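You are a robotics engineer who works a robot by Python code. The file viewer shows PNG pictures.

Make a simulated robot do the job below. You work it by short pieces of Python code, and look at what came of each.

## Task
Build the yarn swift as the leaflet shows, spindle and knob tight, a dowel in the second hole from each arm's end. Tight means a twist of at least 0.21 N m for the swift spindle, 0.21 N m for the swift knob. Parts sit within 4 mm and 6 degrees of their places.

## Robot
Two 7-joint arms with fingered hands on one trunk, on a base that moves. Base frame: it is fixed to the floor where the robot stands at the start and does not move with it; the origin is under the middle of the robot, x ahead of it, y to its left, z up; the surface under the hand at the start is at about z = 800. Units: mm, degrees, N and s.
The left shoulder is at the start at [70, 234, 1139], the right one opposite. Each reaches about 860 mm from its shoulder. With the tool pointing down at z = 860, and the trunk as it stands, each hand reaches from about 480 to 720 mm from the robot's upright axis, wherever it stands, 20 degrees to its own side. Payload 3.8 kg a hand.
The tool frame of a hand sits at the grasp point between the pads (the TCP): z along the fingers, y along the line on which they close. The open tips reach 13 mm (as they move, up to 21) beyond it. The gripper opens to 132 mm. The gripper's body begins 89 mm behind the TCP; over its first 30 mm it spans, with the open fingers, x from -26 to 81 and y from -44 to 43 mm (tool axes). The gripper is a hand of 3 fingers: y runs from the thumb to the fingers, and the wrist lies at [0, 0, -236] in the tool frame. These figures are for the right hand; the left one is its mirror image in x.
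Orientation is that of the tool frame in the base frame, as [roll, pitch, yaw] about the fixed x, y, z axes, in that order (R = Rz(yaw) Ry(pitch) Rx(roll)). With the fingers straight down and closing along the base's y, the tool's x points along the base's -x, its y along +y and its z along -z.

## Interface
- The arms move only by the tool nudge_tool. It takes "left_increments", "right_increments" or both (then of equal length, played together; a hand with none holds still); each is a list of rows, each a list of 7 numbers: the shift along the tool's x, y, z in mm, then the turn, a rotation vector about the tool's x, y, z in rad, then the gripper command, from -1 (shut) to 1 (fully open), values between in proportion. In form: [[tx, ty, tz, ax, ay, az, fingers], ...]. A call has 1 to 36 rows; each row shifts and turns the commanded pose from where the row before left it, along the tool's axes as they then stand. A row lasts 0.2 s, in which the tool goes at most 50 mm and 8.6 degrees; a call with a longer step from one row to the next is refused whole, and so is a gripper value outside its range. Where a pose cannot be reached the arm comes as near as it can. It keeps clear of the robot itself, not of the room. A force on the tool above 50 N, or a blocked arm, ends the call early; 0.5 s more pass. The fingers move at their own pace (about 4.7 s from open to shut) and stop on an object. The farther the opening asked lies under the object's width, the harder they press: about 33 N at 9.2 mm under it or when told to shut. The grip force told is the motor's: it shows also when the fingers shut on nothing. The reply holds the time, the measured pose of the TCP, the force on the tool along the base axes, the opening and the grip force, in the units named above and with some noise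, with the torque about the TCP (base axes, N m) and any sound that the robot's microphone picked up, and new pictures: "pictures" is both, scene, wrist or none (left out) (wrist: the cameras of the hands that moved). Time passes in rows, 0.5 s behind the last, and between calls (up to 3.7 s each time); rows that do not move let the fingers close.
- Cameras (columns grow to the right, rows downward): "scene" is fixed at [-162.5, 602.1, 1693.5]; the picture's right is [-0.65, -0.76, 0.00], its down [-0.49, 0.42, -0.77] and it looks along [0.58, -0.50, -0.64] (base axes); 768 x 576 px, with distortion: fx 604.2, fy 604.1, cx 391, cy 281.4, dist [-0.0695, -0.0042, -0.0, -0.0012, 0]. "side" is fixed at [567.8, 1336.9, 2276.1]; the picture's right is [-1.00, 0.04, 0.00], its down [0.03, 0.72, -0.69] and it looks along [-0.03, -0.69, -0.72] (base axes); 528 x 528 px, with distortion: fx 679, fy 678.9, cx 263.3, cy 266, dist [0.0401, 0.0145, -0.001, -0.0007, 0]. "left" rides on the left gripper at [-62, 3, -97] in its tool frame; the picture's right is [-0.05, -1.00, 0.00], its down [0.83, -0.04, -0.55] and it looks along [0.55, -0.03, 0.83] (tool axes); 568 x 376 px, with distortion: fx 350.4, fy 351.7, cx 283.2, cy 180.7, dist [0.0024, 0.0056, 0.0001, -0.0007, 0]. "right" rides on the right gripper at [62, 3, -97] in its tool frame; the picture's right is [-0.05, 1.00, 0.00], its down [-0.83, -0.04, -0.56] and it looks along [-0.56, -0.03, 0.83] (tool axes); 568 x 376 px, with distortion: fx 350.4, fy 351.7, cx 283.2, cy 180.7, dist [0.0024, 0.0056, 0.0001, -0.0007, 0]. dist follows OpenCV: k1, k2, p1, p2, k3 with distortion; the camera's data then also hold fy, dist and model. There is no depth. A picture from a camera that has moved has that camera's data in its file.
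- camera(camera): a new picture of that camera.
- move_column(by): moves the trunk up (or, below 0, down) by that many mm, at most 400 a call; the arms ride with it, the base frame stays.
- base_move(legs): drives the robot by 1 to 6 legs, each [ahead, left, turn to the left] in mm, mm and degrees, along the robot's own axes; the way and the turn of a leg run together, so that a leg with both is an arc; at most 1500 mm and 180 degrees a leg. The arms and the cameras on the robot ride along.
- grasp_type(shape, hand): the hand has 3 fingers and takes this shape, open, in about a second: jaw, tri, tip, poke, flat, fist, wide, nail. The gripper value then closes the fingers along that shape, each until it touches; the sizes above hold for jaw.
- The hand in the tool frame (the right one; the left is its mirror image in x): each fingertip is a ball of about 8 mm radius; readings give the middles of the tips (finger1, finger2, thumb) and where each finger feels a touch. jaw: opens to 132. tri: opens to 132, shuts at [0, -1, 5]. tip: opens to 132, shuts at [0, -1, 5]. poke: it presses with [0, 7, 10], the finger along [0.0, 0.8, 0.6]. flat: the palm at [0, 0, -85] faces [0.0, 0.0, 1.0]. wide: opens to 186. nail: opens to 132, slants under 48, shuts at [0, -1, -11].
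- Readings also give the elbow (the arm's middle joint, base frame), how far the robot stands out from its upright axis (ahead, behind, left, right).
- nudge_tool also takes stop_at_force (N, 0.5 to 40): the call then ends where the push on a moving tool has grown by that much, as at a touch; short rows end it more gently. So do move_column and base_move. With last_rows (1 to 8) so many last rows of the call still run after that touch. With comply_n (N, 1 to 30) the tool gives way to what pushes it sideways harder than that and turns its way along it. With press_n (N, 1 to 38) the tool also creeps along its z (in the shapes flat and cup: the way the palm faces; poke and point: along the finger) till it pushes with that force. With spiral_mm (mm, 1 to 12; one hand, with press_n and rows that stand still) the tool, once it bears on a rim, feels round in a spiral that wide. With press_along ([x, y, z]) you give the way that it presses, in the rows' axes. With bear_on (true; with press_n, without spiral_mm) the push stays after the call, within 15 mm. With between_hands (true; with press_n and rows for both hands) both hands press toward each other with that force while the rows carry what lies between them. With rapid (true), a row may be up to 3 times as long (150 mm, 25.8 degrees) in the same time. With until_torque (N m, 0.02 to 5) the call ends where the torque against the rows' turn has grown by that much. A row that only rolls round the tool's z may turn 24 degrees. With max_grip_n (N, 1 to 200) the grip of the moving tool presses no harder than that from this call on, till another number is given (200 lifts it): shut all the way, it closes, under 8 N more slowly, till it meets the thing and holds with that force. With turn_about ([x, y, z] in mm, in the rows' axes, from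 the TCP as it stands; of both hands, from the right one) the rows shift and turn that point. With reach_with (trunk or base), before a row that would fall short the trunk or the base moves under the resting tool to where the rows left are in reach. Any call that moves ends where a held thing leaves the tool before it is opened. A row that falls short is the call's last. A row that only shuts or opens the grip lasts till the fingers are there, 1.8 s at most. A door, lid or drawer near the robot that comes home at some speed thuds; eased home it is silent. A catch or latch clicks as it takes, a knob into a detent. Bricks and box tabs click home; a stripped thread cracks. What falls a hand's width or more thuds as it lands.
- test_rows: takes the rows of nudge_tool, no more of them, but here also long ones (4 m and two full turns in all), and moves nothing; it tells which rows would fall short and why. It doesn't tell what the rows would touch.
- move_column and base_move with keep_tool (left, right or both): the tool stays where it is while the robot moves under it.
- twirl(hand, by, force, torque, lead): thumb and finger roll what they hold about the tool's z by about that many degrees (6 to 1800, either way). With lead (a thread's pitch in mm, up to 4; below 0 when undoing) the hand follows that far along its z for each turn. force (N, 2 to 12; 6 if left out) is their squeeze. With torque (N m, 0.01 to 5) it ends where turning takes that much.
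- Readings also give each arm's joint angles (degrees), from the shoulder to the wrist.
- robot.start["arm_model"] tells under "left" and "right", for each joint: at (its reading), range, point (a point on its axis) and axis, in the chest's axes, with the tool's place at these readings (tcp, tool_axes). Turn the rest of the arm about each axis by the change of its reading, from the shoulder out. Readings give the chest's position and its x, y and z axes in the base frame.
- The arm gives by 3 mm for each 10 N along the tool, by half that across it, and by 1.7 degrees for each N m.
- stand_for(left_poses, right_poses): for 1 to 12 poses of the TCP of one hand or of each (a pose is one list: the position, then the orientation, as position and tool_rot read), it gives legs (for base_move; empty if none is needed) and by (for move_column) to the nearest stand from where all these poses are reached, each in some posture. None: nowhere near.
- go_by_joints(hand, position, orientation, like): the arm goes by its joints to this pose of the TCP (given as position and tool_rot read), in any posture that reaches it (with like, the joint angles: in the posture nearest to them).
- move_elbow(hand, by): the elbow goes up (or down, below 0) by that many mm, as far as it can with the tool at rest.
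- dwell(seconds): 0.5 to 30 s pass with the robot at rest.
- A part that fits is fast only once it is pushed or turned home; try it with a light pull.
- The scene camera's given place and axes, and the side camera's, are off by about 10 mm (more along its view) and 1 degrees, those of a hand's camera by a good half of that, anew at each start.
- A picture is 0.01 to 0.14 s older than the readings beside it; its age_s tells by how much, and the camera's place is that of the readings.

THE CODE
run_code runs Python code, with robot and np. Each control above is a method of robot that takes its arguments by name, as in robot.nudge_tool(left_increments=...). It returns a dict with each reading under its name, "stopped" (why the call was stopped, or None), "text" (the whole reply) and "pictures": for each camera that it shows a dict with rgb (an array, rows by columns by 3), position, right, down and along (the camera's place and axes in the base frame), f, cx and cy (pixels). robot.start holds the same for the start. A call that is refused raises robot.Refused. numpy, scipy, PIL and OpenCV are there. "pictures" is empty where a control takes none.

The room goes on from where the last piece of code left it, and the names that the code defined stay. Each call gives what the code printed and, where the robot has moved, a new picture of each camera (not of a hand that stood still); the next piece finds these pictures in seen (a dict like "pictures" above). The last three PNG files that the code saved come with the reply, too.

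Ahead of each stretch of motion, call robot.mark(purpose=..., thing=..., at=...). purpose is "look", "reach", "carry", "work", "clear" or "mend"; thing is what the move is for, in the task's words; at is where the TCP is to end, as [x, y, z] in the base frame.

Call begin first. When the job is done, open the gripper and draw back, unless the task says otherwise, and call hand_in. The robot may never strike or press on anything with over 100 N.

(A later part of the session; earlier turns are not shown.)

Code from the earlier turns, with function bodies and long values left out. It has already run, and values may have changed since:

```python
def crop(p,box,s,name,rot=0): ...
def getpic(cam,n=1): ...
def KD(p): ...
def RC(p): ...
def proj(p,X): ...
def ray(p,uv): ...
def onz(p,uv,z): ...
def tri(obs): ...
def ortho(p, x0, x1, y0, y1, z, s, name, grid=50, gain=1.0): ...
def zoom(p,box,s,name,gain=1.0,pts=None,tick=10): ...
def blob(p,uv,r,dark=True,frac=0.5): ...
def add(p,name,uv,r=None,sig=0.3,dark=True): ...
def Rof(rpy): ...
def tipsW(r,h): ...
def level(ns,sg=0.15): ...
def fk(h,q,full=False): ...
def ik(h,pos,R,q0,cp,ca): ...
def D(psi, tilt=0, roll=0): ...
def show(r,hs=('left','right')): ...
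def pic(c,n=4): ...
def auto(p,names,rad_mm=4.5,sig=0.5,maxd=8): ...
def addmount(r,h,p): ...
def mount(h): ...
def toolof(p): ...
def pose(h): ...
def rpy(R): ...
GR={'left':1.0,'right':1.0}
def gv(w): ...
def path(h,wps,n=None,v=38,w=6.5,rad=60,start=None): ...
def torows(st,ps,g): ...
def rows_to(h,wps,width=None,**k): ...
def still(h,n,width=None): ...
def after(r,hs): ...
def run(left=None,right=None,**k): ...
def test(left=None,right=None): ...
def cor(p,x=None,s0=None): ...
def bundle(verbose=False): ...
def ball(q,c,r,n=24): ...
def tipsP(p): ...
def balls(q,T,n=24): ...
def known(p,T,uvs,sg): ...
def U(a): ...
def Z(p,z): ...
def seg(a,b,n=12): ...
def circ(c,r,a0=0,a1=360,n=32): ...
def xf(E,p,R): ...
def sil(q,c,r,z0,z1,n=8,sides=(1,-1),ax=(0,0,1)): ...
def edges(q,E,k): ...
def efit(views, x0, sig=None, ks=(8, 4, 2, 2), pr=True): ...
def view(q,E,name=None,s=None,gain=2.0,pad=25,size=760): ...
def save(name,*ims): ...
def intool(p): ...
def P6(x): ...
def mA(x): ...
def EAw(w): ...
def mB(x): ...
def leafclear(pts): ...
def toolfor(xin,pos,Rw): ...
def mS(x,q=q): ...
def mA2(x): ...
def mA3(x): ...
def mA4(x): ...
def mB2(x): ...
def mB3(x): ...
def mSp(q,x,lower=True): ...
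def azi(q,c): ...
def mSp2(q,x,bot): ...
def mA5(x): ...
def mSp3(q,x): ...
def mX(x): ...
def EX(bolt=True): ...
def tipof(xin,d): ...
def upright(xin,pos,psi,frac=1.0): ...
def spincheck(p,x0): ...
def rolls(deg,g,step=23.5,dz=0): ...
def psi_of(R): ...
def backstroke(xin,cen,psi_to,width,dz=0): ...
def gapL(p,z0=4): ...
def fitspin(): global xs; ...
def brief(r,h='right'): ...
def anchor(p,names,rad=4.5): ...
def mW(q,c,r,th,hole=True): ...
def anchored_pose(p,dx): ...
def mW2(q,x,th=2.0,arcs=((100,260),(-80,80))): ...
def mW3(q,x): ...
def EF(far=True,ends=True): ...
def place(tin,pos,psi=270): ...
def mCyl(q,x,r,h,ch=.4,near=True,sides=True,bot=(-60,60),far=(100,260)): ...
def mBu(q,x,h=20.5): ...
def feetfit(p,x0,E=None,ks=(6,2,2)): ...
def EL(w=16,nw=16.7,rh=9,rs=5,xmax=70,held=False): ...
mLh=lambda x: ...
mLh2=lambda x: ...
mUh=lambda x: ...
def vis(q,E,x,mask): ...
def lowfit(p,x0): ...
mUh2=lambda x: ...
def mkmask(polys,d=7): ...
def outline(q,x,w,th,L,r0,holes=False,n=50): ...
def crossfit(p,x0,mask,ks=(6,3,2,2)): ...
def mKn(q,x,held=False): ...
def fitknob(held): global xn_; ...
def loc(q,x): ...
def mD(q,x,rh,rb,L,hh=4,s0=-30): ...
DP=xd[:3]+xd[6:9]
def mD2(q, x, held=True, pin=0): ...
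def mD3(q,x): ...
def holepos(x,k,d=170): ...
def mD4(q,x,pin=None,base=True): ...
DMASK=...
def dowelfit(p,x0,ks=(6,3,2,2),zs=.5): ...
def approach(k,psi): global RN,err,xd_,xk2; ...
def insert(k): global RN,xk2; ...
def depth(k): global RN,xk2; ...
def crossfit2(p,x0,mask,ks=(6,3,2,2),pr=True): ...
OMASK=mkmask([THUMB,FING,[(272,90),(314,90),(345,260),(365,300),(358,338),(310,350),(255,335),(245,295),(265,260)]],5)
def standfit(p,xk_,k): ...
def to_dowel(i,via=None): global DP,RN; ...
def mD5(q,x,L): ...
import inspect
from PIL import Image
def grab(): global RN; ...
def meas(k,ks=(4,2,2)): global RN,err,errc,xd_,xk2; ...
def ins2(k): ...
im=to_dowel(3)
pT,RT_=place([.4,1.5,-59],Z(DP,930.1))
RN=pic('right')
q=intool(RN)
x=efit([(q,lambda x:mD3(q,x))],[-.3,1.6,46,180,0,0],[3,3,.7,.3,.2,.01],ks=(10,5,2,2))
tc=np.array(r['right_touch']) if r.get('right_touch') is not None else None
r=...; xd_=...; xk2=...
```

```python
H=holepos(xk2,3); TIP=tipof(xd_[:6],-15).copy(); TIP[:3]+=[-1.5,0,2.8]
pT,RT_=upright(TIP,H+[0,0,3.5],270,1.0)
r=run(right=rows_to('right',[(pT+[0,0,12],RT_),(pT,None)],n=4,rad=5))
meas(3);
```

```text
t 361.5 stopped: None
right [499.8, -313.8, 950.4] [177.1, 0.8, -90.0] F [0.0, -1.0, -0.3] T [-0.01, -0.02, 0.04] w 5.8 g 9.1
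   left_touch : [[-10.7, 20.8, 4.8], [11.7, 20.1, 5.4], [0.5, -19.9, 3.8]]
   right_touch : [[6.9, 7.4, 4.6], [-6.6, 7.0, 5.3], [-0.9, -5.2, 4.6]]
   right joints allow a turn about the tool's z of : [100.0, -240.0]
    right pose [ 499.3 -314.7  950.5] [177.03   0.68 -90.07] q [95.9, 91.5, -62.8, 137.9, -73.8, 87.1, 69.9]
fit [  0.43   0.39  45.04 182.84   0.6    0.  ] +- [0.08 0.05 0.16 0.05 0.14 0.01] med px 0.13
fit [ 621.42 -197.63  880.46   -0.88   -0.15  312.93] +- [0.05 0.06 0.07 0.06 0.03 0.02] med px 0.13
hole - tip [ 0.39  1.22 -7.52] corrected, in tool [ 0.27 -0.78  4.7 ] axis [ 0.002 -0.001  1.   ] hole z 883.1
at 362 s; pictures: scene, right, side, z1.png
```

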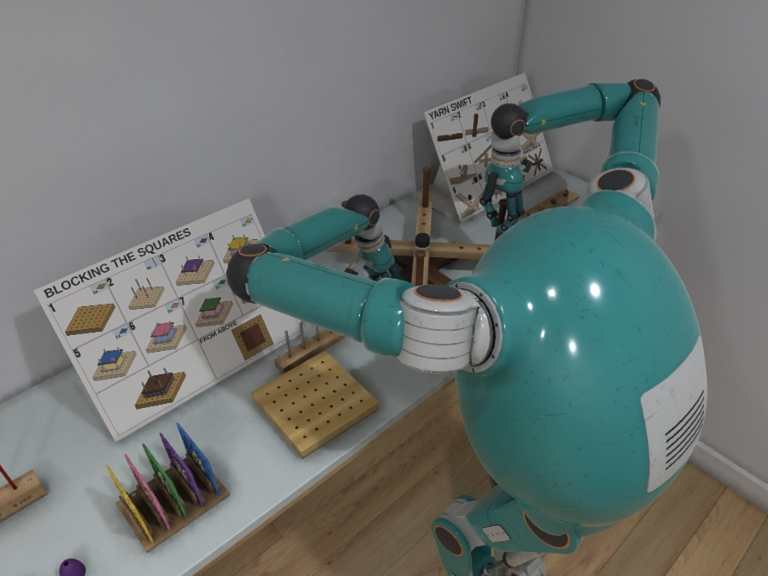

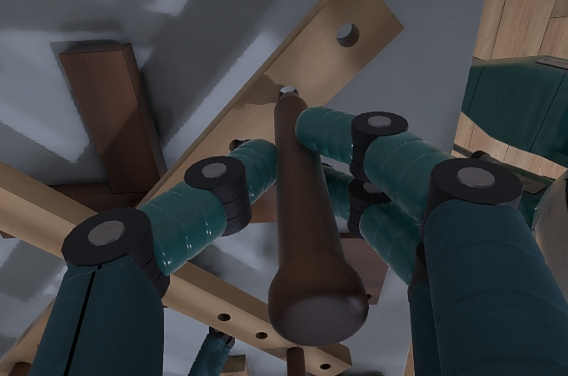

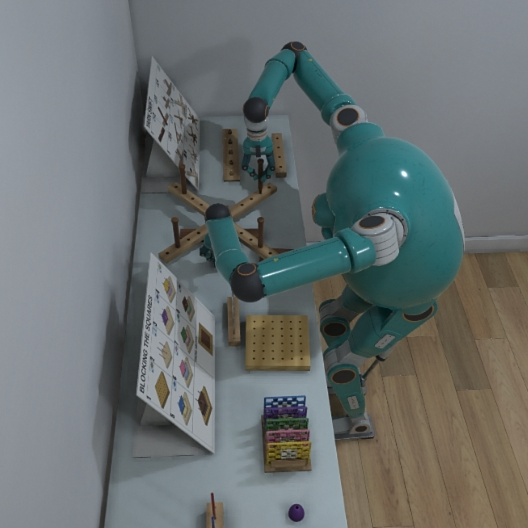

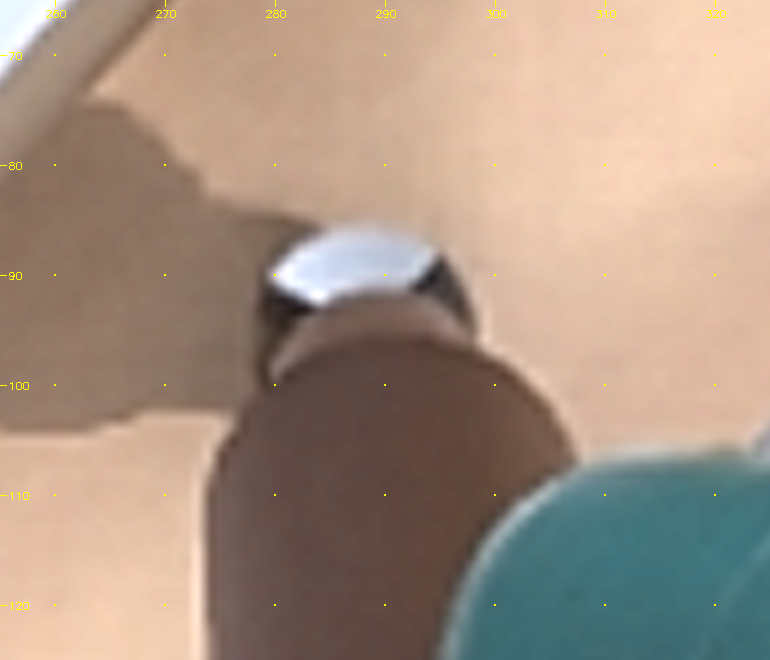

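```python
print(errc); errc[:2]=[.55,-.6]
ins2(3)
```

```text
[ 0.53771534 -0.21466343 -4.73623038]
t 363.0 stopped: None
right [500.4, -315.0, 938.8] [177.1, 0.8, -90.0] F [-0.2, 0.3, -1.3] T [0.0, 0.0, 0.0] w 5.4 g 9.2
   left_touch : [[-11.1, 19.9, 4.2], [11.9, 20.0, 4.6], [0.0, -20.2, 4.6]]
   right_touch : [[6.9, 7.0, 5.3], [-5.7, 7.5, 4.8], [-1.1, -5.1, 4.2]]
   right joints allow a turn about the tool's z of : [100.0, -240.0]
    right pose [ 500.5 -314.8  938.8] [177.17   0.68 -90.05] q [94.6, 91.0, -63.5, 138.1, -75.6, 86.1, 70.1]
fit [  0.22   0.98  44.61 181.53   0.27   0.  ] +- [0.12 0.06 0.15 0.05 0.14 0.01] med px 0.26
fit [ 621.41 -197.73  879.78   -0.45   -0.33  312.92] +- [0.05 0.06 0.06 0.08 0.03 0.03] med px 0.12
hole - tip [-0.07  0.93  1.77] corrected, in tool [ 0.45  0.16 -4.55] axis [ 0.023 -0.007  1.   ] hole z 881.1
t 364.4 stopped: None
right [499.6, -315.1, 927.8] [177.1, 0.8, -90.0] F [0.0, 0.4, 1.1] T [0.03, 0.05, -0.02] w 5.4 g 8.6
   left_touch : [[-11.1, 19.6, 4.2], [12.3, 19.9, 5.0], [-0.3, -20.5, 3.5]]
   right_touch : [[6.8, 7.5, 4.5], [-5.1, 7.2, 5.4], [-1.0, -5.3, 4.7]]
   right joints allow a turn about the tool's z of : [100.0, -240.0]
    right pose [ 501.6 -316.1  929. ] [177.1    0.7  -90.01] q [93.0, 90.7, -64.2, 138.2, -77.6, 85.0, 70.1]
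fit [  0.89   0.77  44.71 181.71   0.95   0.  ] +- [0.09 0.07 0.17 0.06 0.17 0.01] med px 0.2
fit [ 621.94 -198.25  881.48   -0.11   -0.14  313.42] +- [0.05 0.06 0.06 0.08 0.03 0.03] med px 0.12
hole - tip [ 0.17  1.42 12.48] corrected, in tool [ -0.18   0.46 -15.25] axis [0.021 0.004 1.   ] hole z 881.8
at 364 s; pictures: scene, right, side, z1.png
```

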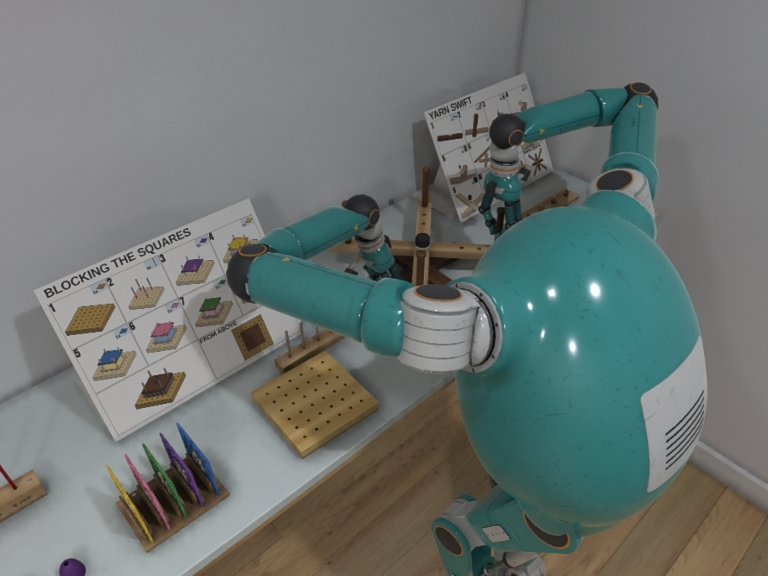

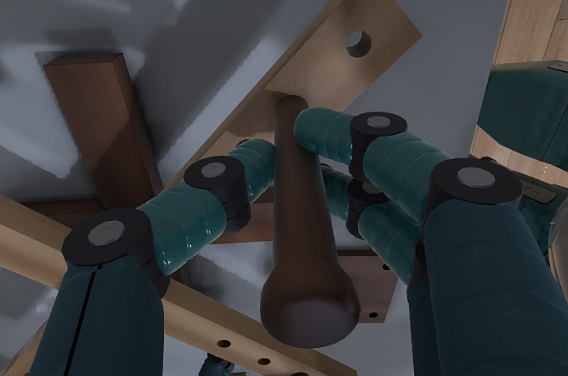

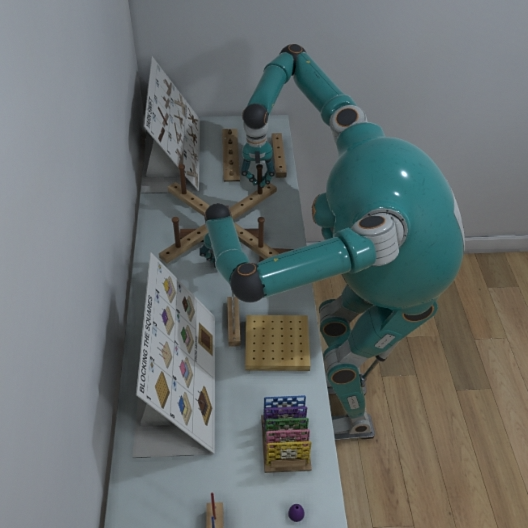

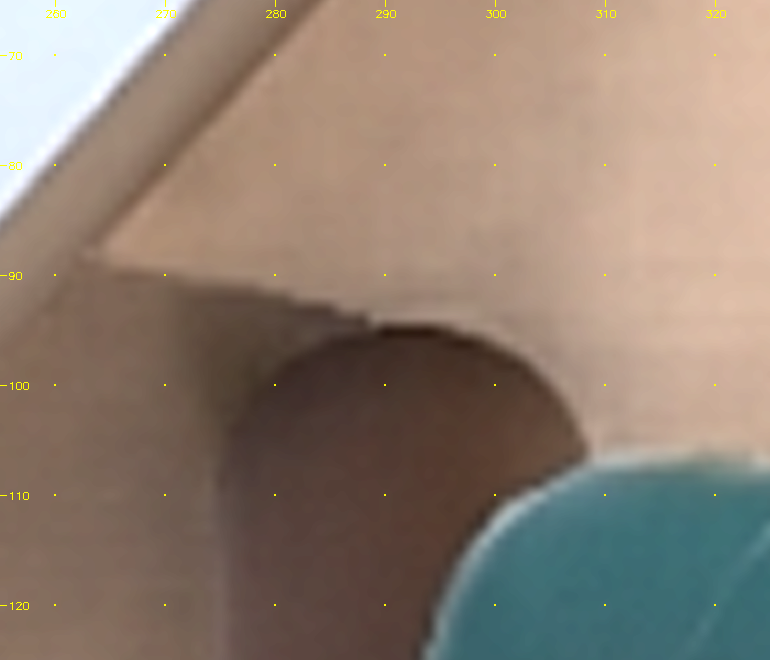

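```python
pa,Ra=pose('right')
robot.mark(purpose='clear',thing='fourth dowel',at=[460.,-430.,1060.])
r=run(right=still('right',1,36))
p=pic('right'); xk2,E=crossfit2(p,xk2,OMASK,ks=(10,5,3,2,2)); E2=standfit(p,xk2,3); print(holepos(xk2,3), pose('right')[0])
save('z.png',view(cor(p),E2,gain=2.0))
pl=pic('left'); Image.fromarray(np.clip(np.asarray(pl['rgb'])*1.6,0,255).astype('uint8')).save('l.png')
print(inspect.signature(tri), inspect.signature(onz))
```

```text
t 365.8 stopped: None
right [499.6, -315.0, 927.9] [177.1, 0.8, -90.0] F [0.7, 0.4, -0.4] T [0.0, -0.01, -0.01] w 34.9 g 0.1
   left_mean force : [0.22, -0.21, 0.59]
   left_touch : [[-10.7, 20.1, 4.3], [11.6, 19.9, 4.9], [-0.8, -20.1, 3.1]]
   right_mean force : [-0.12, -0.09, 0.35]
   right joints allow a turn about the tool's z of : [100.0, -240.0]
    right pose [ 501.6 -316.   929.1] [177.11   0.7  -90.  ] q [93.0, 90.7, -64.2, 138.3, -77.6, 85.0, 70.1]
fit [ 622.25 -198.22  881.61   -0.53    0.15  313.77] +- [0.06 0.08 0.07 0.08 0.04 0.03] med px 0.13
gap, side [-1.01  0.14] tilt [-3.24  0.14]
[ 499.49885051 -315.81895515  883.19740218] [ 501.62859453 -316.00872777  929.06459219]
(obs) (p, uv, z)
at 366 s; pictures: scene, right, side, z.png, l.png
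```

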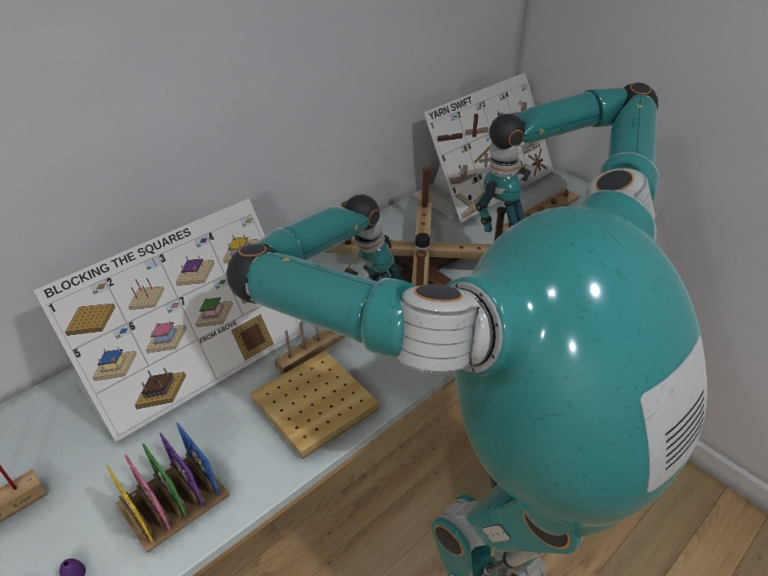

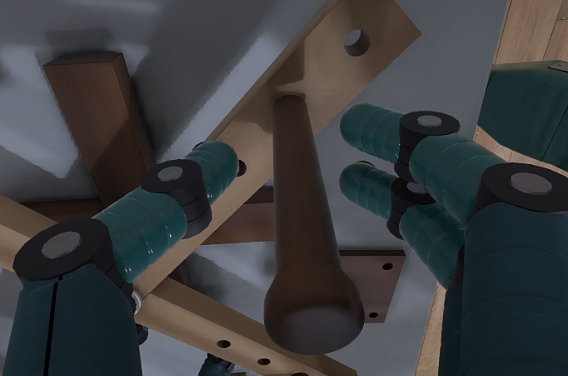

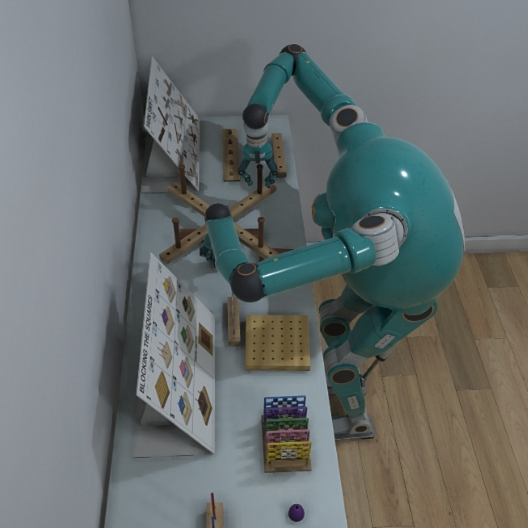

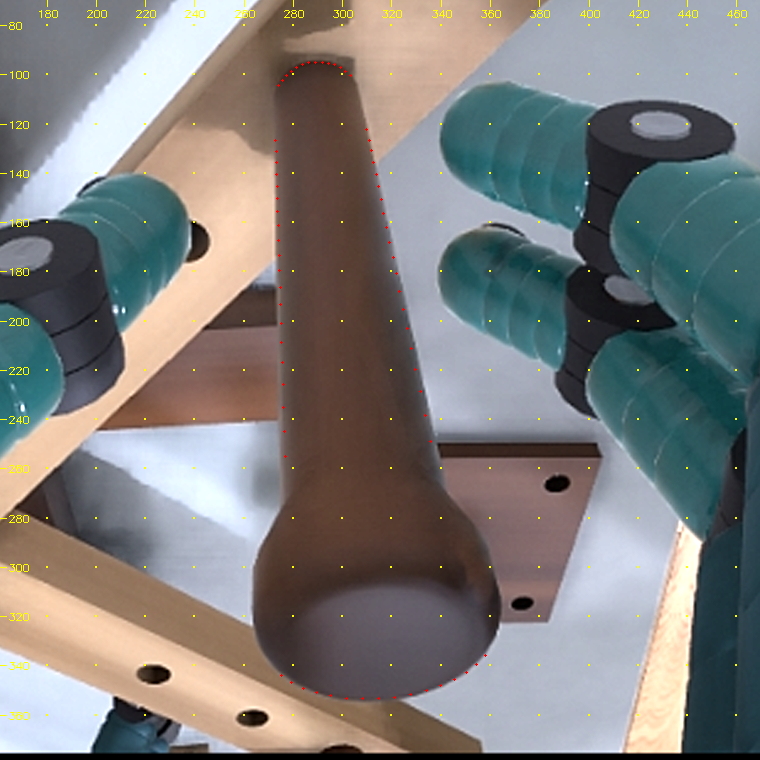

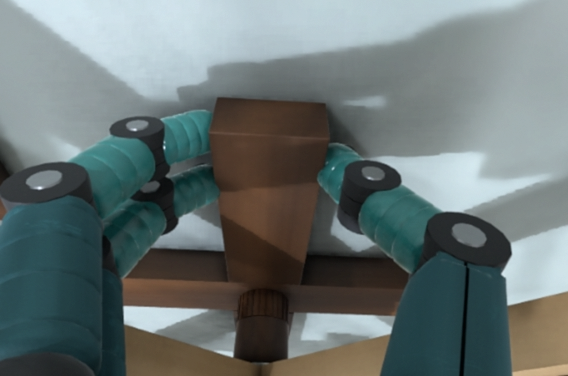

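```python
ps=pic('scene'); pd_=pic('side')
print('leaflet top corner',tri([(ps,(249,199)),(pd_,(153,255))]))
print('leaflet bottom',onz(pd_,(213,353),800), 'pins rack',onz(pd_,(235,345),820), onz(ps,(345,335),820))
la,Rl=pose('left'); ra,Rr=pose('right')
GR['left']=gv(50)
LL=still('left',1,50)+rows_to('left',[(la+[0,28,22],None),(la+[0,45,190],None),([570,-5,1050],None)],rad=25)
RR=rows_to('right',[(Z(ra+[-1,0,0],1045),None),([470,-440,1060],D(270))],rad=25)
print(len(LL),len(RR)); print(np.array(LL).round(2)[:6]); print(np.array(RR).round(2))
n=max(len(LL),len(RR)); LL=LL+[[0]*6+[LL[-1][6]]]*(n-len(LL)); RR=RR+[[0]*6+[RR[-1][6]]]*(n-len(RR))
print(test(left=LL,right=RR))
```

```text
leaflet top corner (array([ 790.9560407 ,  143.1816963 , 1059.45141335]), [array([ 2.2, -4.9]), array([0.8, 4.2])])
leaflet bottom [[656.44559795 246.57046744 800.        ]] pins rack [[596.92723772 237.58366833 820.        ]] [[555.58042184 104.85268247 820.        ]]
11 9
[[  0.     0.     0.     0.     0.     0.    -0.24]
 [ -4.39   0.08  -5.95  -0.    -0.    -0.    -0.24]
 [-11.68   0.22 -18.21   0.     0.     0.    -0.24]
 [  0.14   0.08 -35.01   0.     0.     0.    -0.24]
 [  6.21  -0.01 -36.46   0.     0.     0.    -0.24]
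 [  6.21  -0.01 -36.46   0.     0.     0.    -0.24]]
[[ -0.1    0.47  -8.    -0.    -0.     0.    -0.45]
 [ -0.29   1.42 -24.01   0.     0.     0.    -0.45]
 [ -0.44   2.13 -36.01   0.     0.     0.    -0.45]
 [  1.28   2.45 -34.46   0.     0.     0.    -0.45]
 [ 21.6    6.32 -16.08   0.01   0.     0.    -0.45]
 [ 34.74   8.77  -4.2    0.01   0.     0.    -0.45]
 [ 34.76   8.71  -4.2    0.01   0.     0.    -0.45]
 [ 23.18   5.77  -2.8    0.01   0.     0.    -0.45]
 [  7.73   1.91  -0.94   0.     0.     0.    -0.45]]
every row is in reach
left fingertips at the last pose, as now bent (base frame): [[546.0, 6.0, 1043.0], [545.0, -18.0, 1048.0], [596.0, -7.0, 1046.0]]
right fingertips at the last pose, as now bent (base frame): [[443.0, -451.0, 1053.0], [443.0, -427.0, 1054.0], [496.0, -439.0, 1054.0]]
True
at 366 s; pictures: scene, side
```

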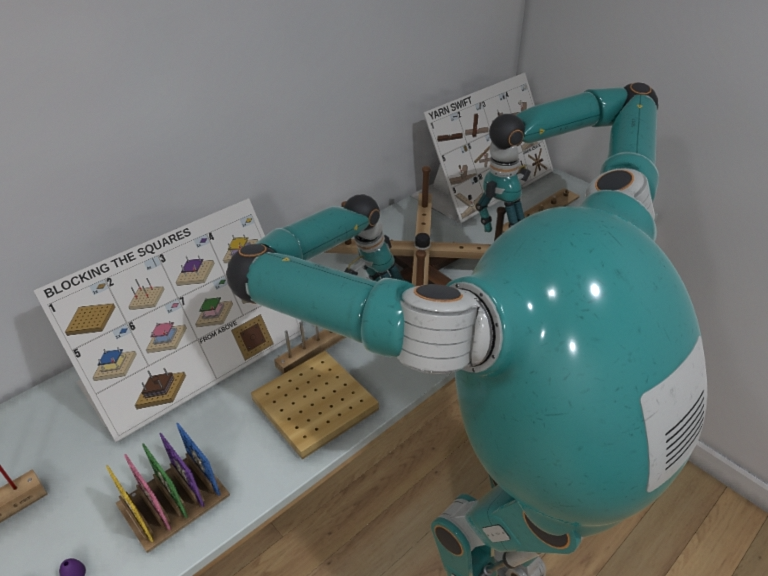

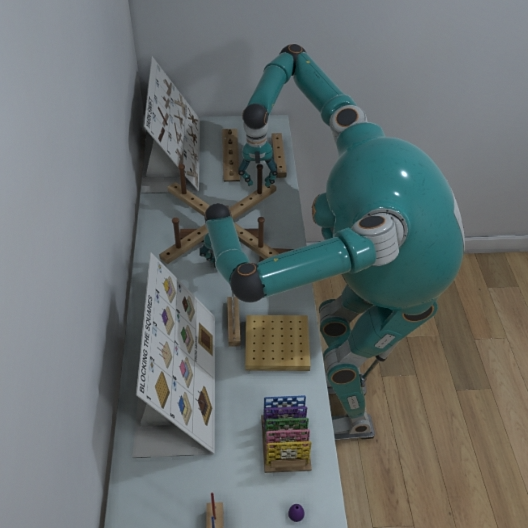

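```python
robot.mark(purpose='clear',thing='yarn swift',at=[570.,0.,1060.])
r=run(left=still('left',1,49))
la,Rl=pose('left'); ra,Rr=pose('right')
if r['left_width']>45:
    pts=[[0,4,2],[0,12,7],[0,22,16],[0,31,30],[0,38,52],[0,43,82],[0,46,116],[0,48,150],[-3,52,182],[-14,61,208],[-30,73,227],[-44,82,238],[-51,87,243]]
    LL=torows((la,Rl),[(la+np.array(d_),Rl) for d_ in pts],gv(49))
    for row in LL[8:]: row[6]=gv(70)
    RR=rows_to('right',[(Z(ra+[-1,0,0],1045),None),([470,-460,1060],D(270))],rad=25,n=13)
    for row in RR[7:]: row[6]=gv(70)
    GR['left']=GR['right']=gv(70)
    print(len(LL),len(RR),np.cumsum(np.array(RR)[:,2]).round())
    if test(left=LL,right=RR): r=run(left=LL,right=RR); print(r['text'][-900:])
```

```text
t 367.1 stopped: None
left [623.3, -86.9, 817.4] [180.0, -15.3, -90.8] F [0.3, -0.2, 2.0] T [0.05, 0.02, -0.01] w 49.4 g 0.0
   left_mean force : [0.27, -0.06, 0.88]
   left_touch : [[-16.4, 33.4, 14.2], None, None]
   right_mean force : [-0.03, 0.2, -0.13]
   left joints allow a turn about the tool's z of : [250.0, -90.0]
    left pose [622.6 -86.9 818.4] [-179.92  -15.41  -90.89] q [97.0, 42.4, -78.5, 101.6, -94.8, 67.0, 78.8]
13 13 [  -4.  -17.  -37.  -64.  -91. -112. -119. -122. -124. -127. -129. -131. -131.]
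every row is in reach
left fingertips at the last pose, as now bent (base frame): [[539.0, 10.0, 1053.0], [540.0, -13.0, 1059.0], [605.0, -2.0, 1057.0]]
right fingertips at the last pose, as now bent (base frame): [[443.0, -471.0, 1054.0], [443.0, -447.0, 1054.0], [496.0, -459.0, 1055.0]]
t 370.2 stopped: None
left [572.6, -0.2, 1060.7] [-179.9, -15.4, -90.8] F [0.0, -1.2, -0.3] T [-0.03, 0.0, 0.02] w 69.3 g 0.0
right [469.0, -459.6, 1059.1] [179.8, 0.0, -89.8] F [-0.7, 0.2, -0.1] T [0.03, 0.03, 0.03] w 69.3 g 0.0
   left joints allow a turn about the tool's z of : [260.0, -100.0]
   right joints allow a turn about the tool's z of : [140.0, -210.0]
    left pose [ 572.6    0.9 1060. ] [-179.89  -15.34  -90.81] q [113.7, 64.6, -61.0, 115.5, -66.5, 86.1, 79.4]
    right pose [ 468.8 -459.2 1059.2] [179.86  -0.04 -89.92] q [99.7, 122.6, -58.0, 128.8, -59.7, 96.7, 34.9]
0, 43.5, 5.5], [0.4, -44.0, 3.7]]
left_joint angles: [113.7, 64.6, -61.0, 115.5, -66.5, 86.1, 79.4]
left_elbow: [495.8, 343.3, 1219.3]
right_position: [469.0, -459.6, 1059.1]
right_tool_rot: [179.8, 0.0, -89.8]
right_wrist_force: [-0.7, 0.2, -0.1]
right_torque: [0.03, 0.03, 0.03]
right_width: 69.3
right_grip_force: 0.0
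right_shape: tip
right_fingertips: [[12.5, 43.5, 4.8], [-10.9, 43.2, 4.6], [0.5, -43.1, 4.0]]
right_joint angles: [99.7, 122.6, -58.0, 128.8, -59.7, 96.7, 34.9]
right_elbow: [212.6, -610.2, 1245.8]
left joints allow a turn about the tool's z of: [260.0, -100.0]
right joints allow a turn about the tool's z of: [140.0, -210.0]
trunk travel left (down, up): [-421.0, 60.0]
robot x, y, heading: [166.3, -70.2, 0.1]
stands out: [479.0, 280.0, 478.0, 615.0]
chest position: [193.2, -70.1, 1124.9]
chest axes: [[0.9362, 0.0012, -0.3514], [-0.0013, 1.0, 0.0], [0.3514, 0.0005, 0.9362]]
at 370 s; pictures: scene, right, left, side
```

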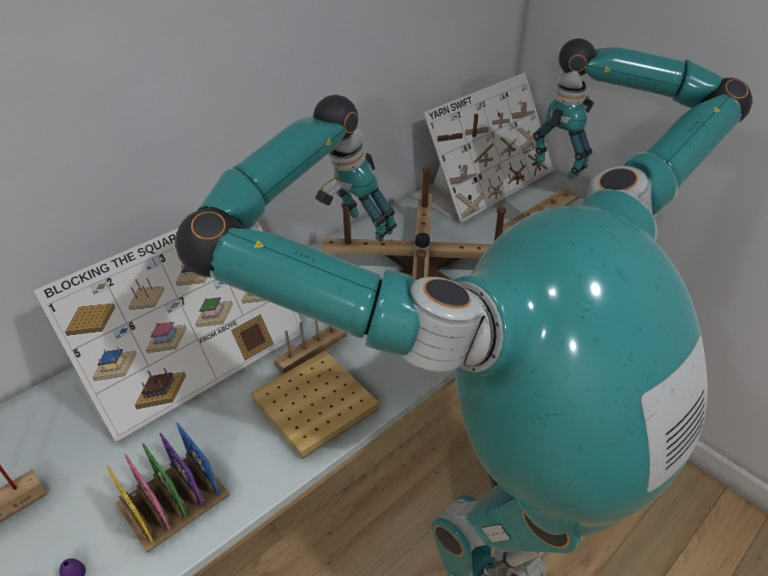

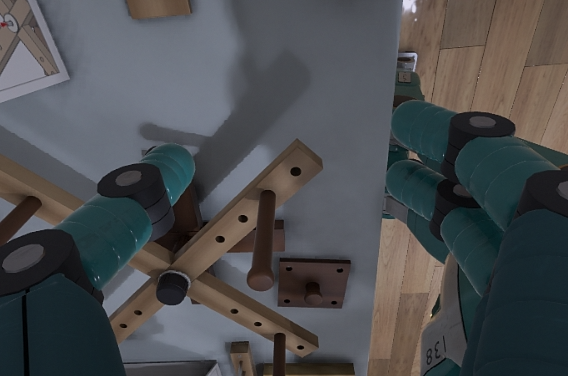

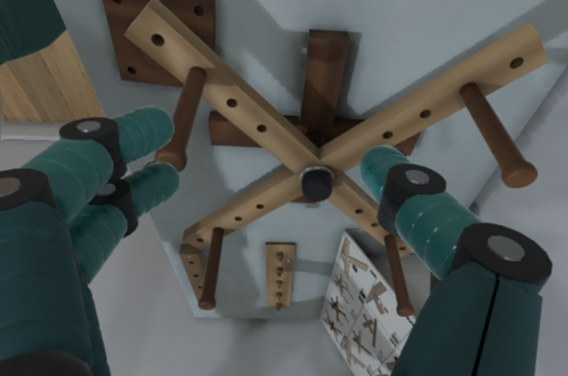

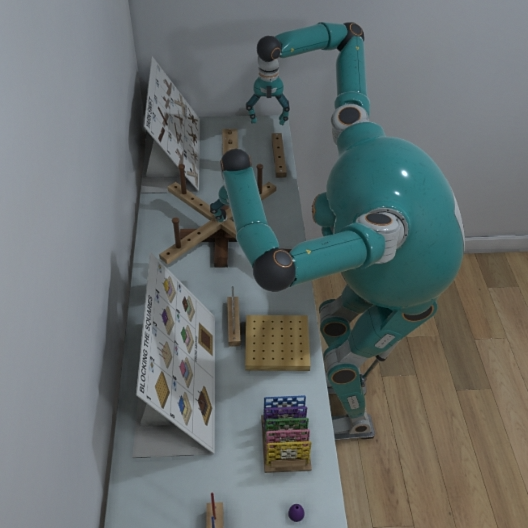

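```python
pl=pic('left'); pr=pic('right'); ps=pic('scene')
def big(p,box,s,name,g=1.7):
    im=Image.fromarray(np.clip(np.asarray(p['rgb'],float)*g,0,255).astype('uint8')).crop(box); im.resize((int(im.width*s),int(im.height*s)),Image.LANCZOS).save(name)
big(pl,(90,0,568,340),2.3,'l.png'); big(pr,(0,120,360,376),3,'r.png',2.0); big(ps,(415,65,565,230),6,'s.png',1.5)
```

```text
at 370 s; pictures: l.png, r.png, s.png
```

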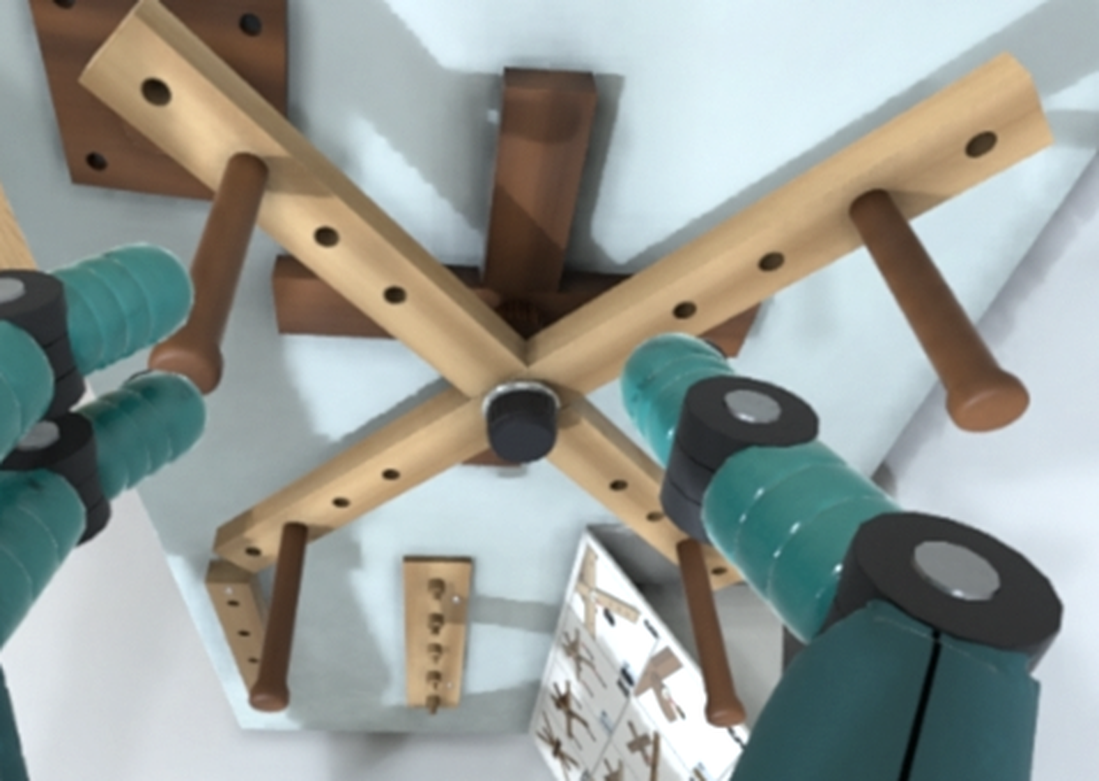

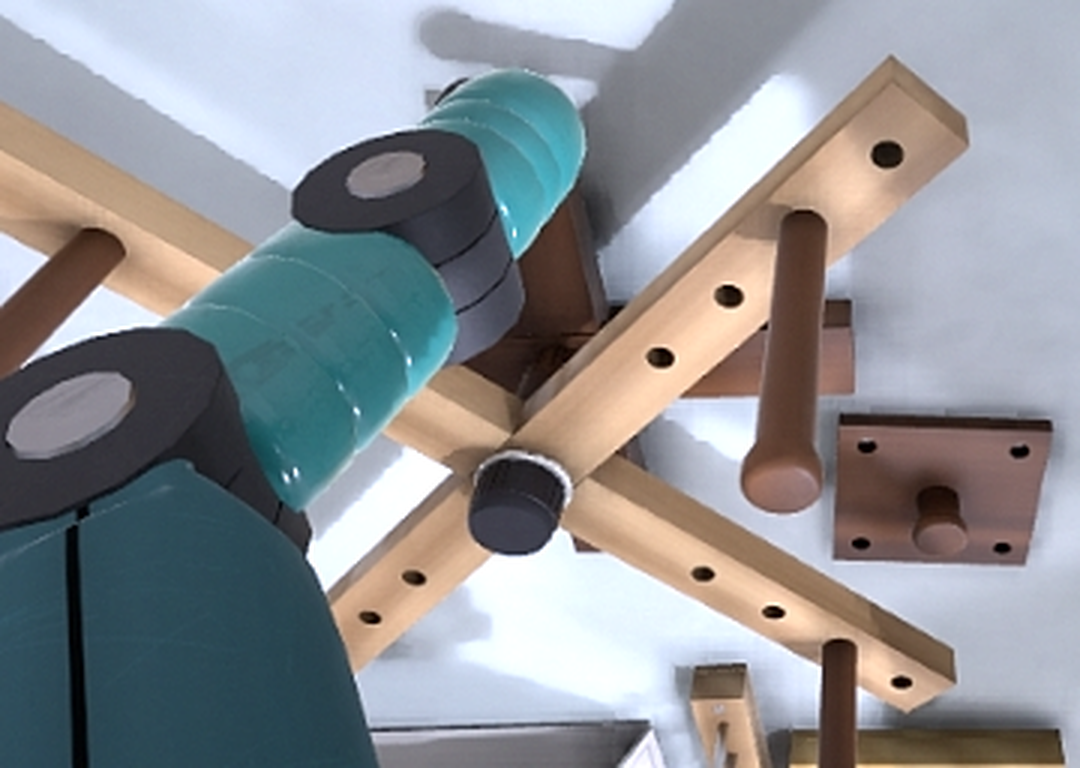

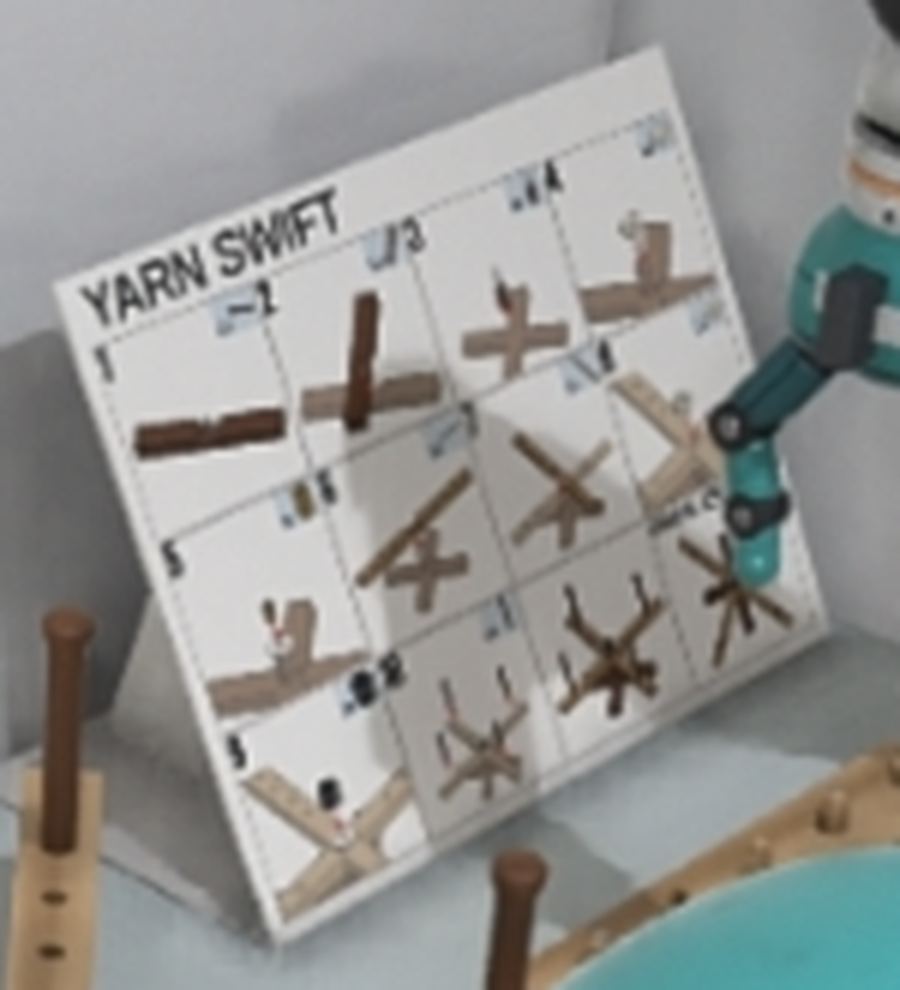

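Request:
hand_in()

```text
Handed in.
```

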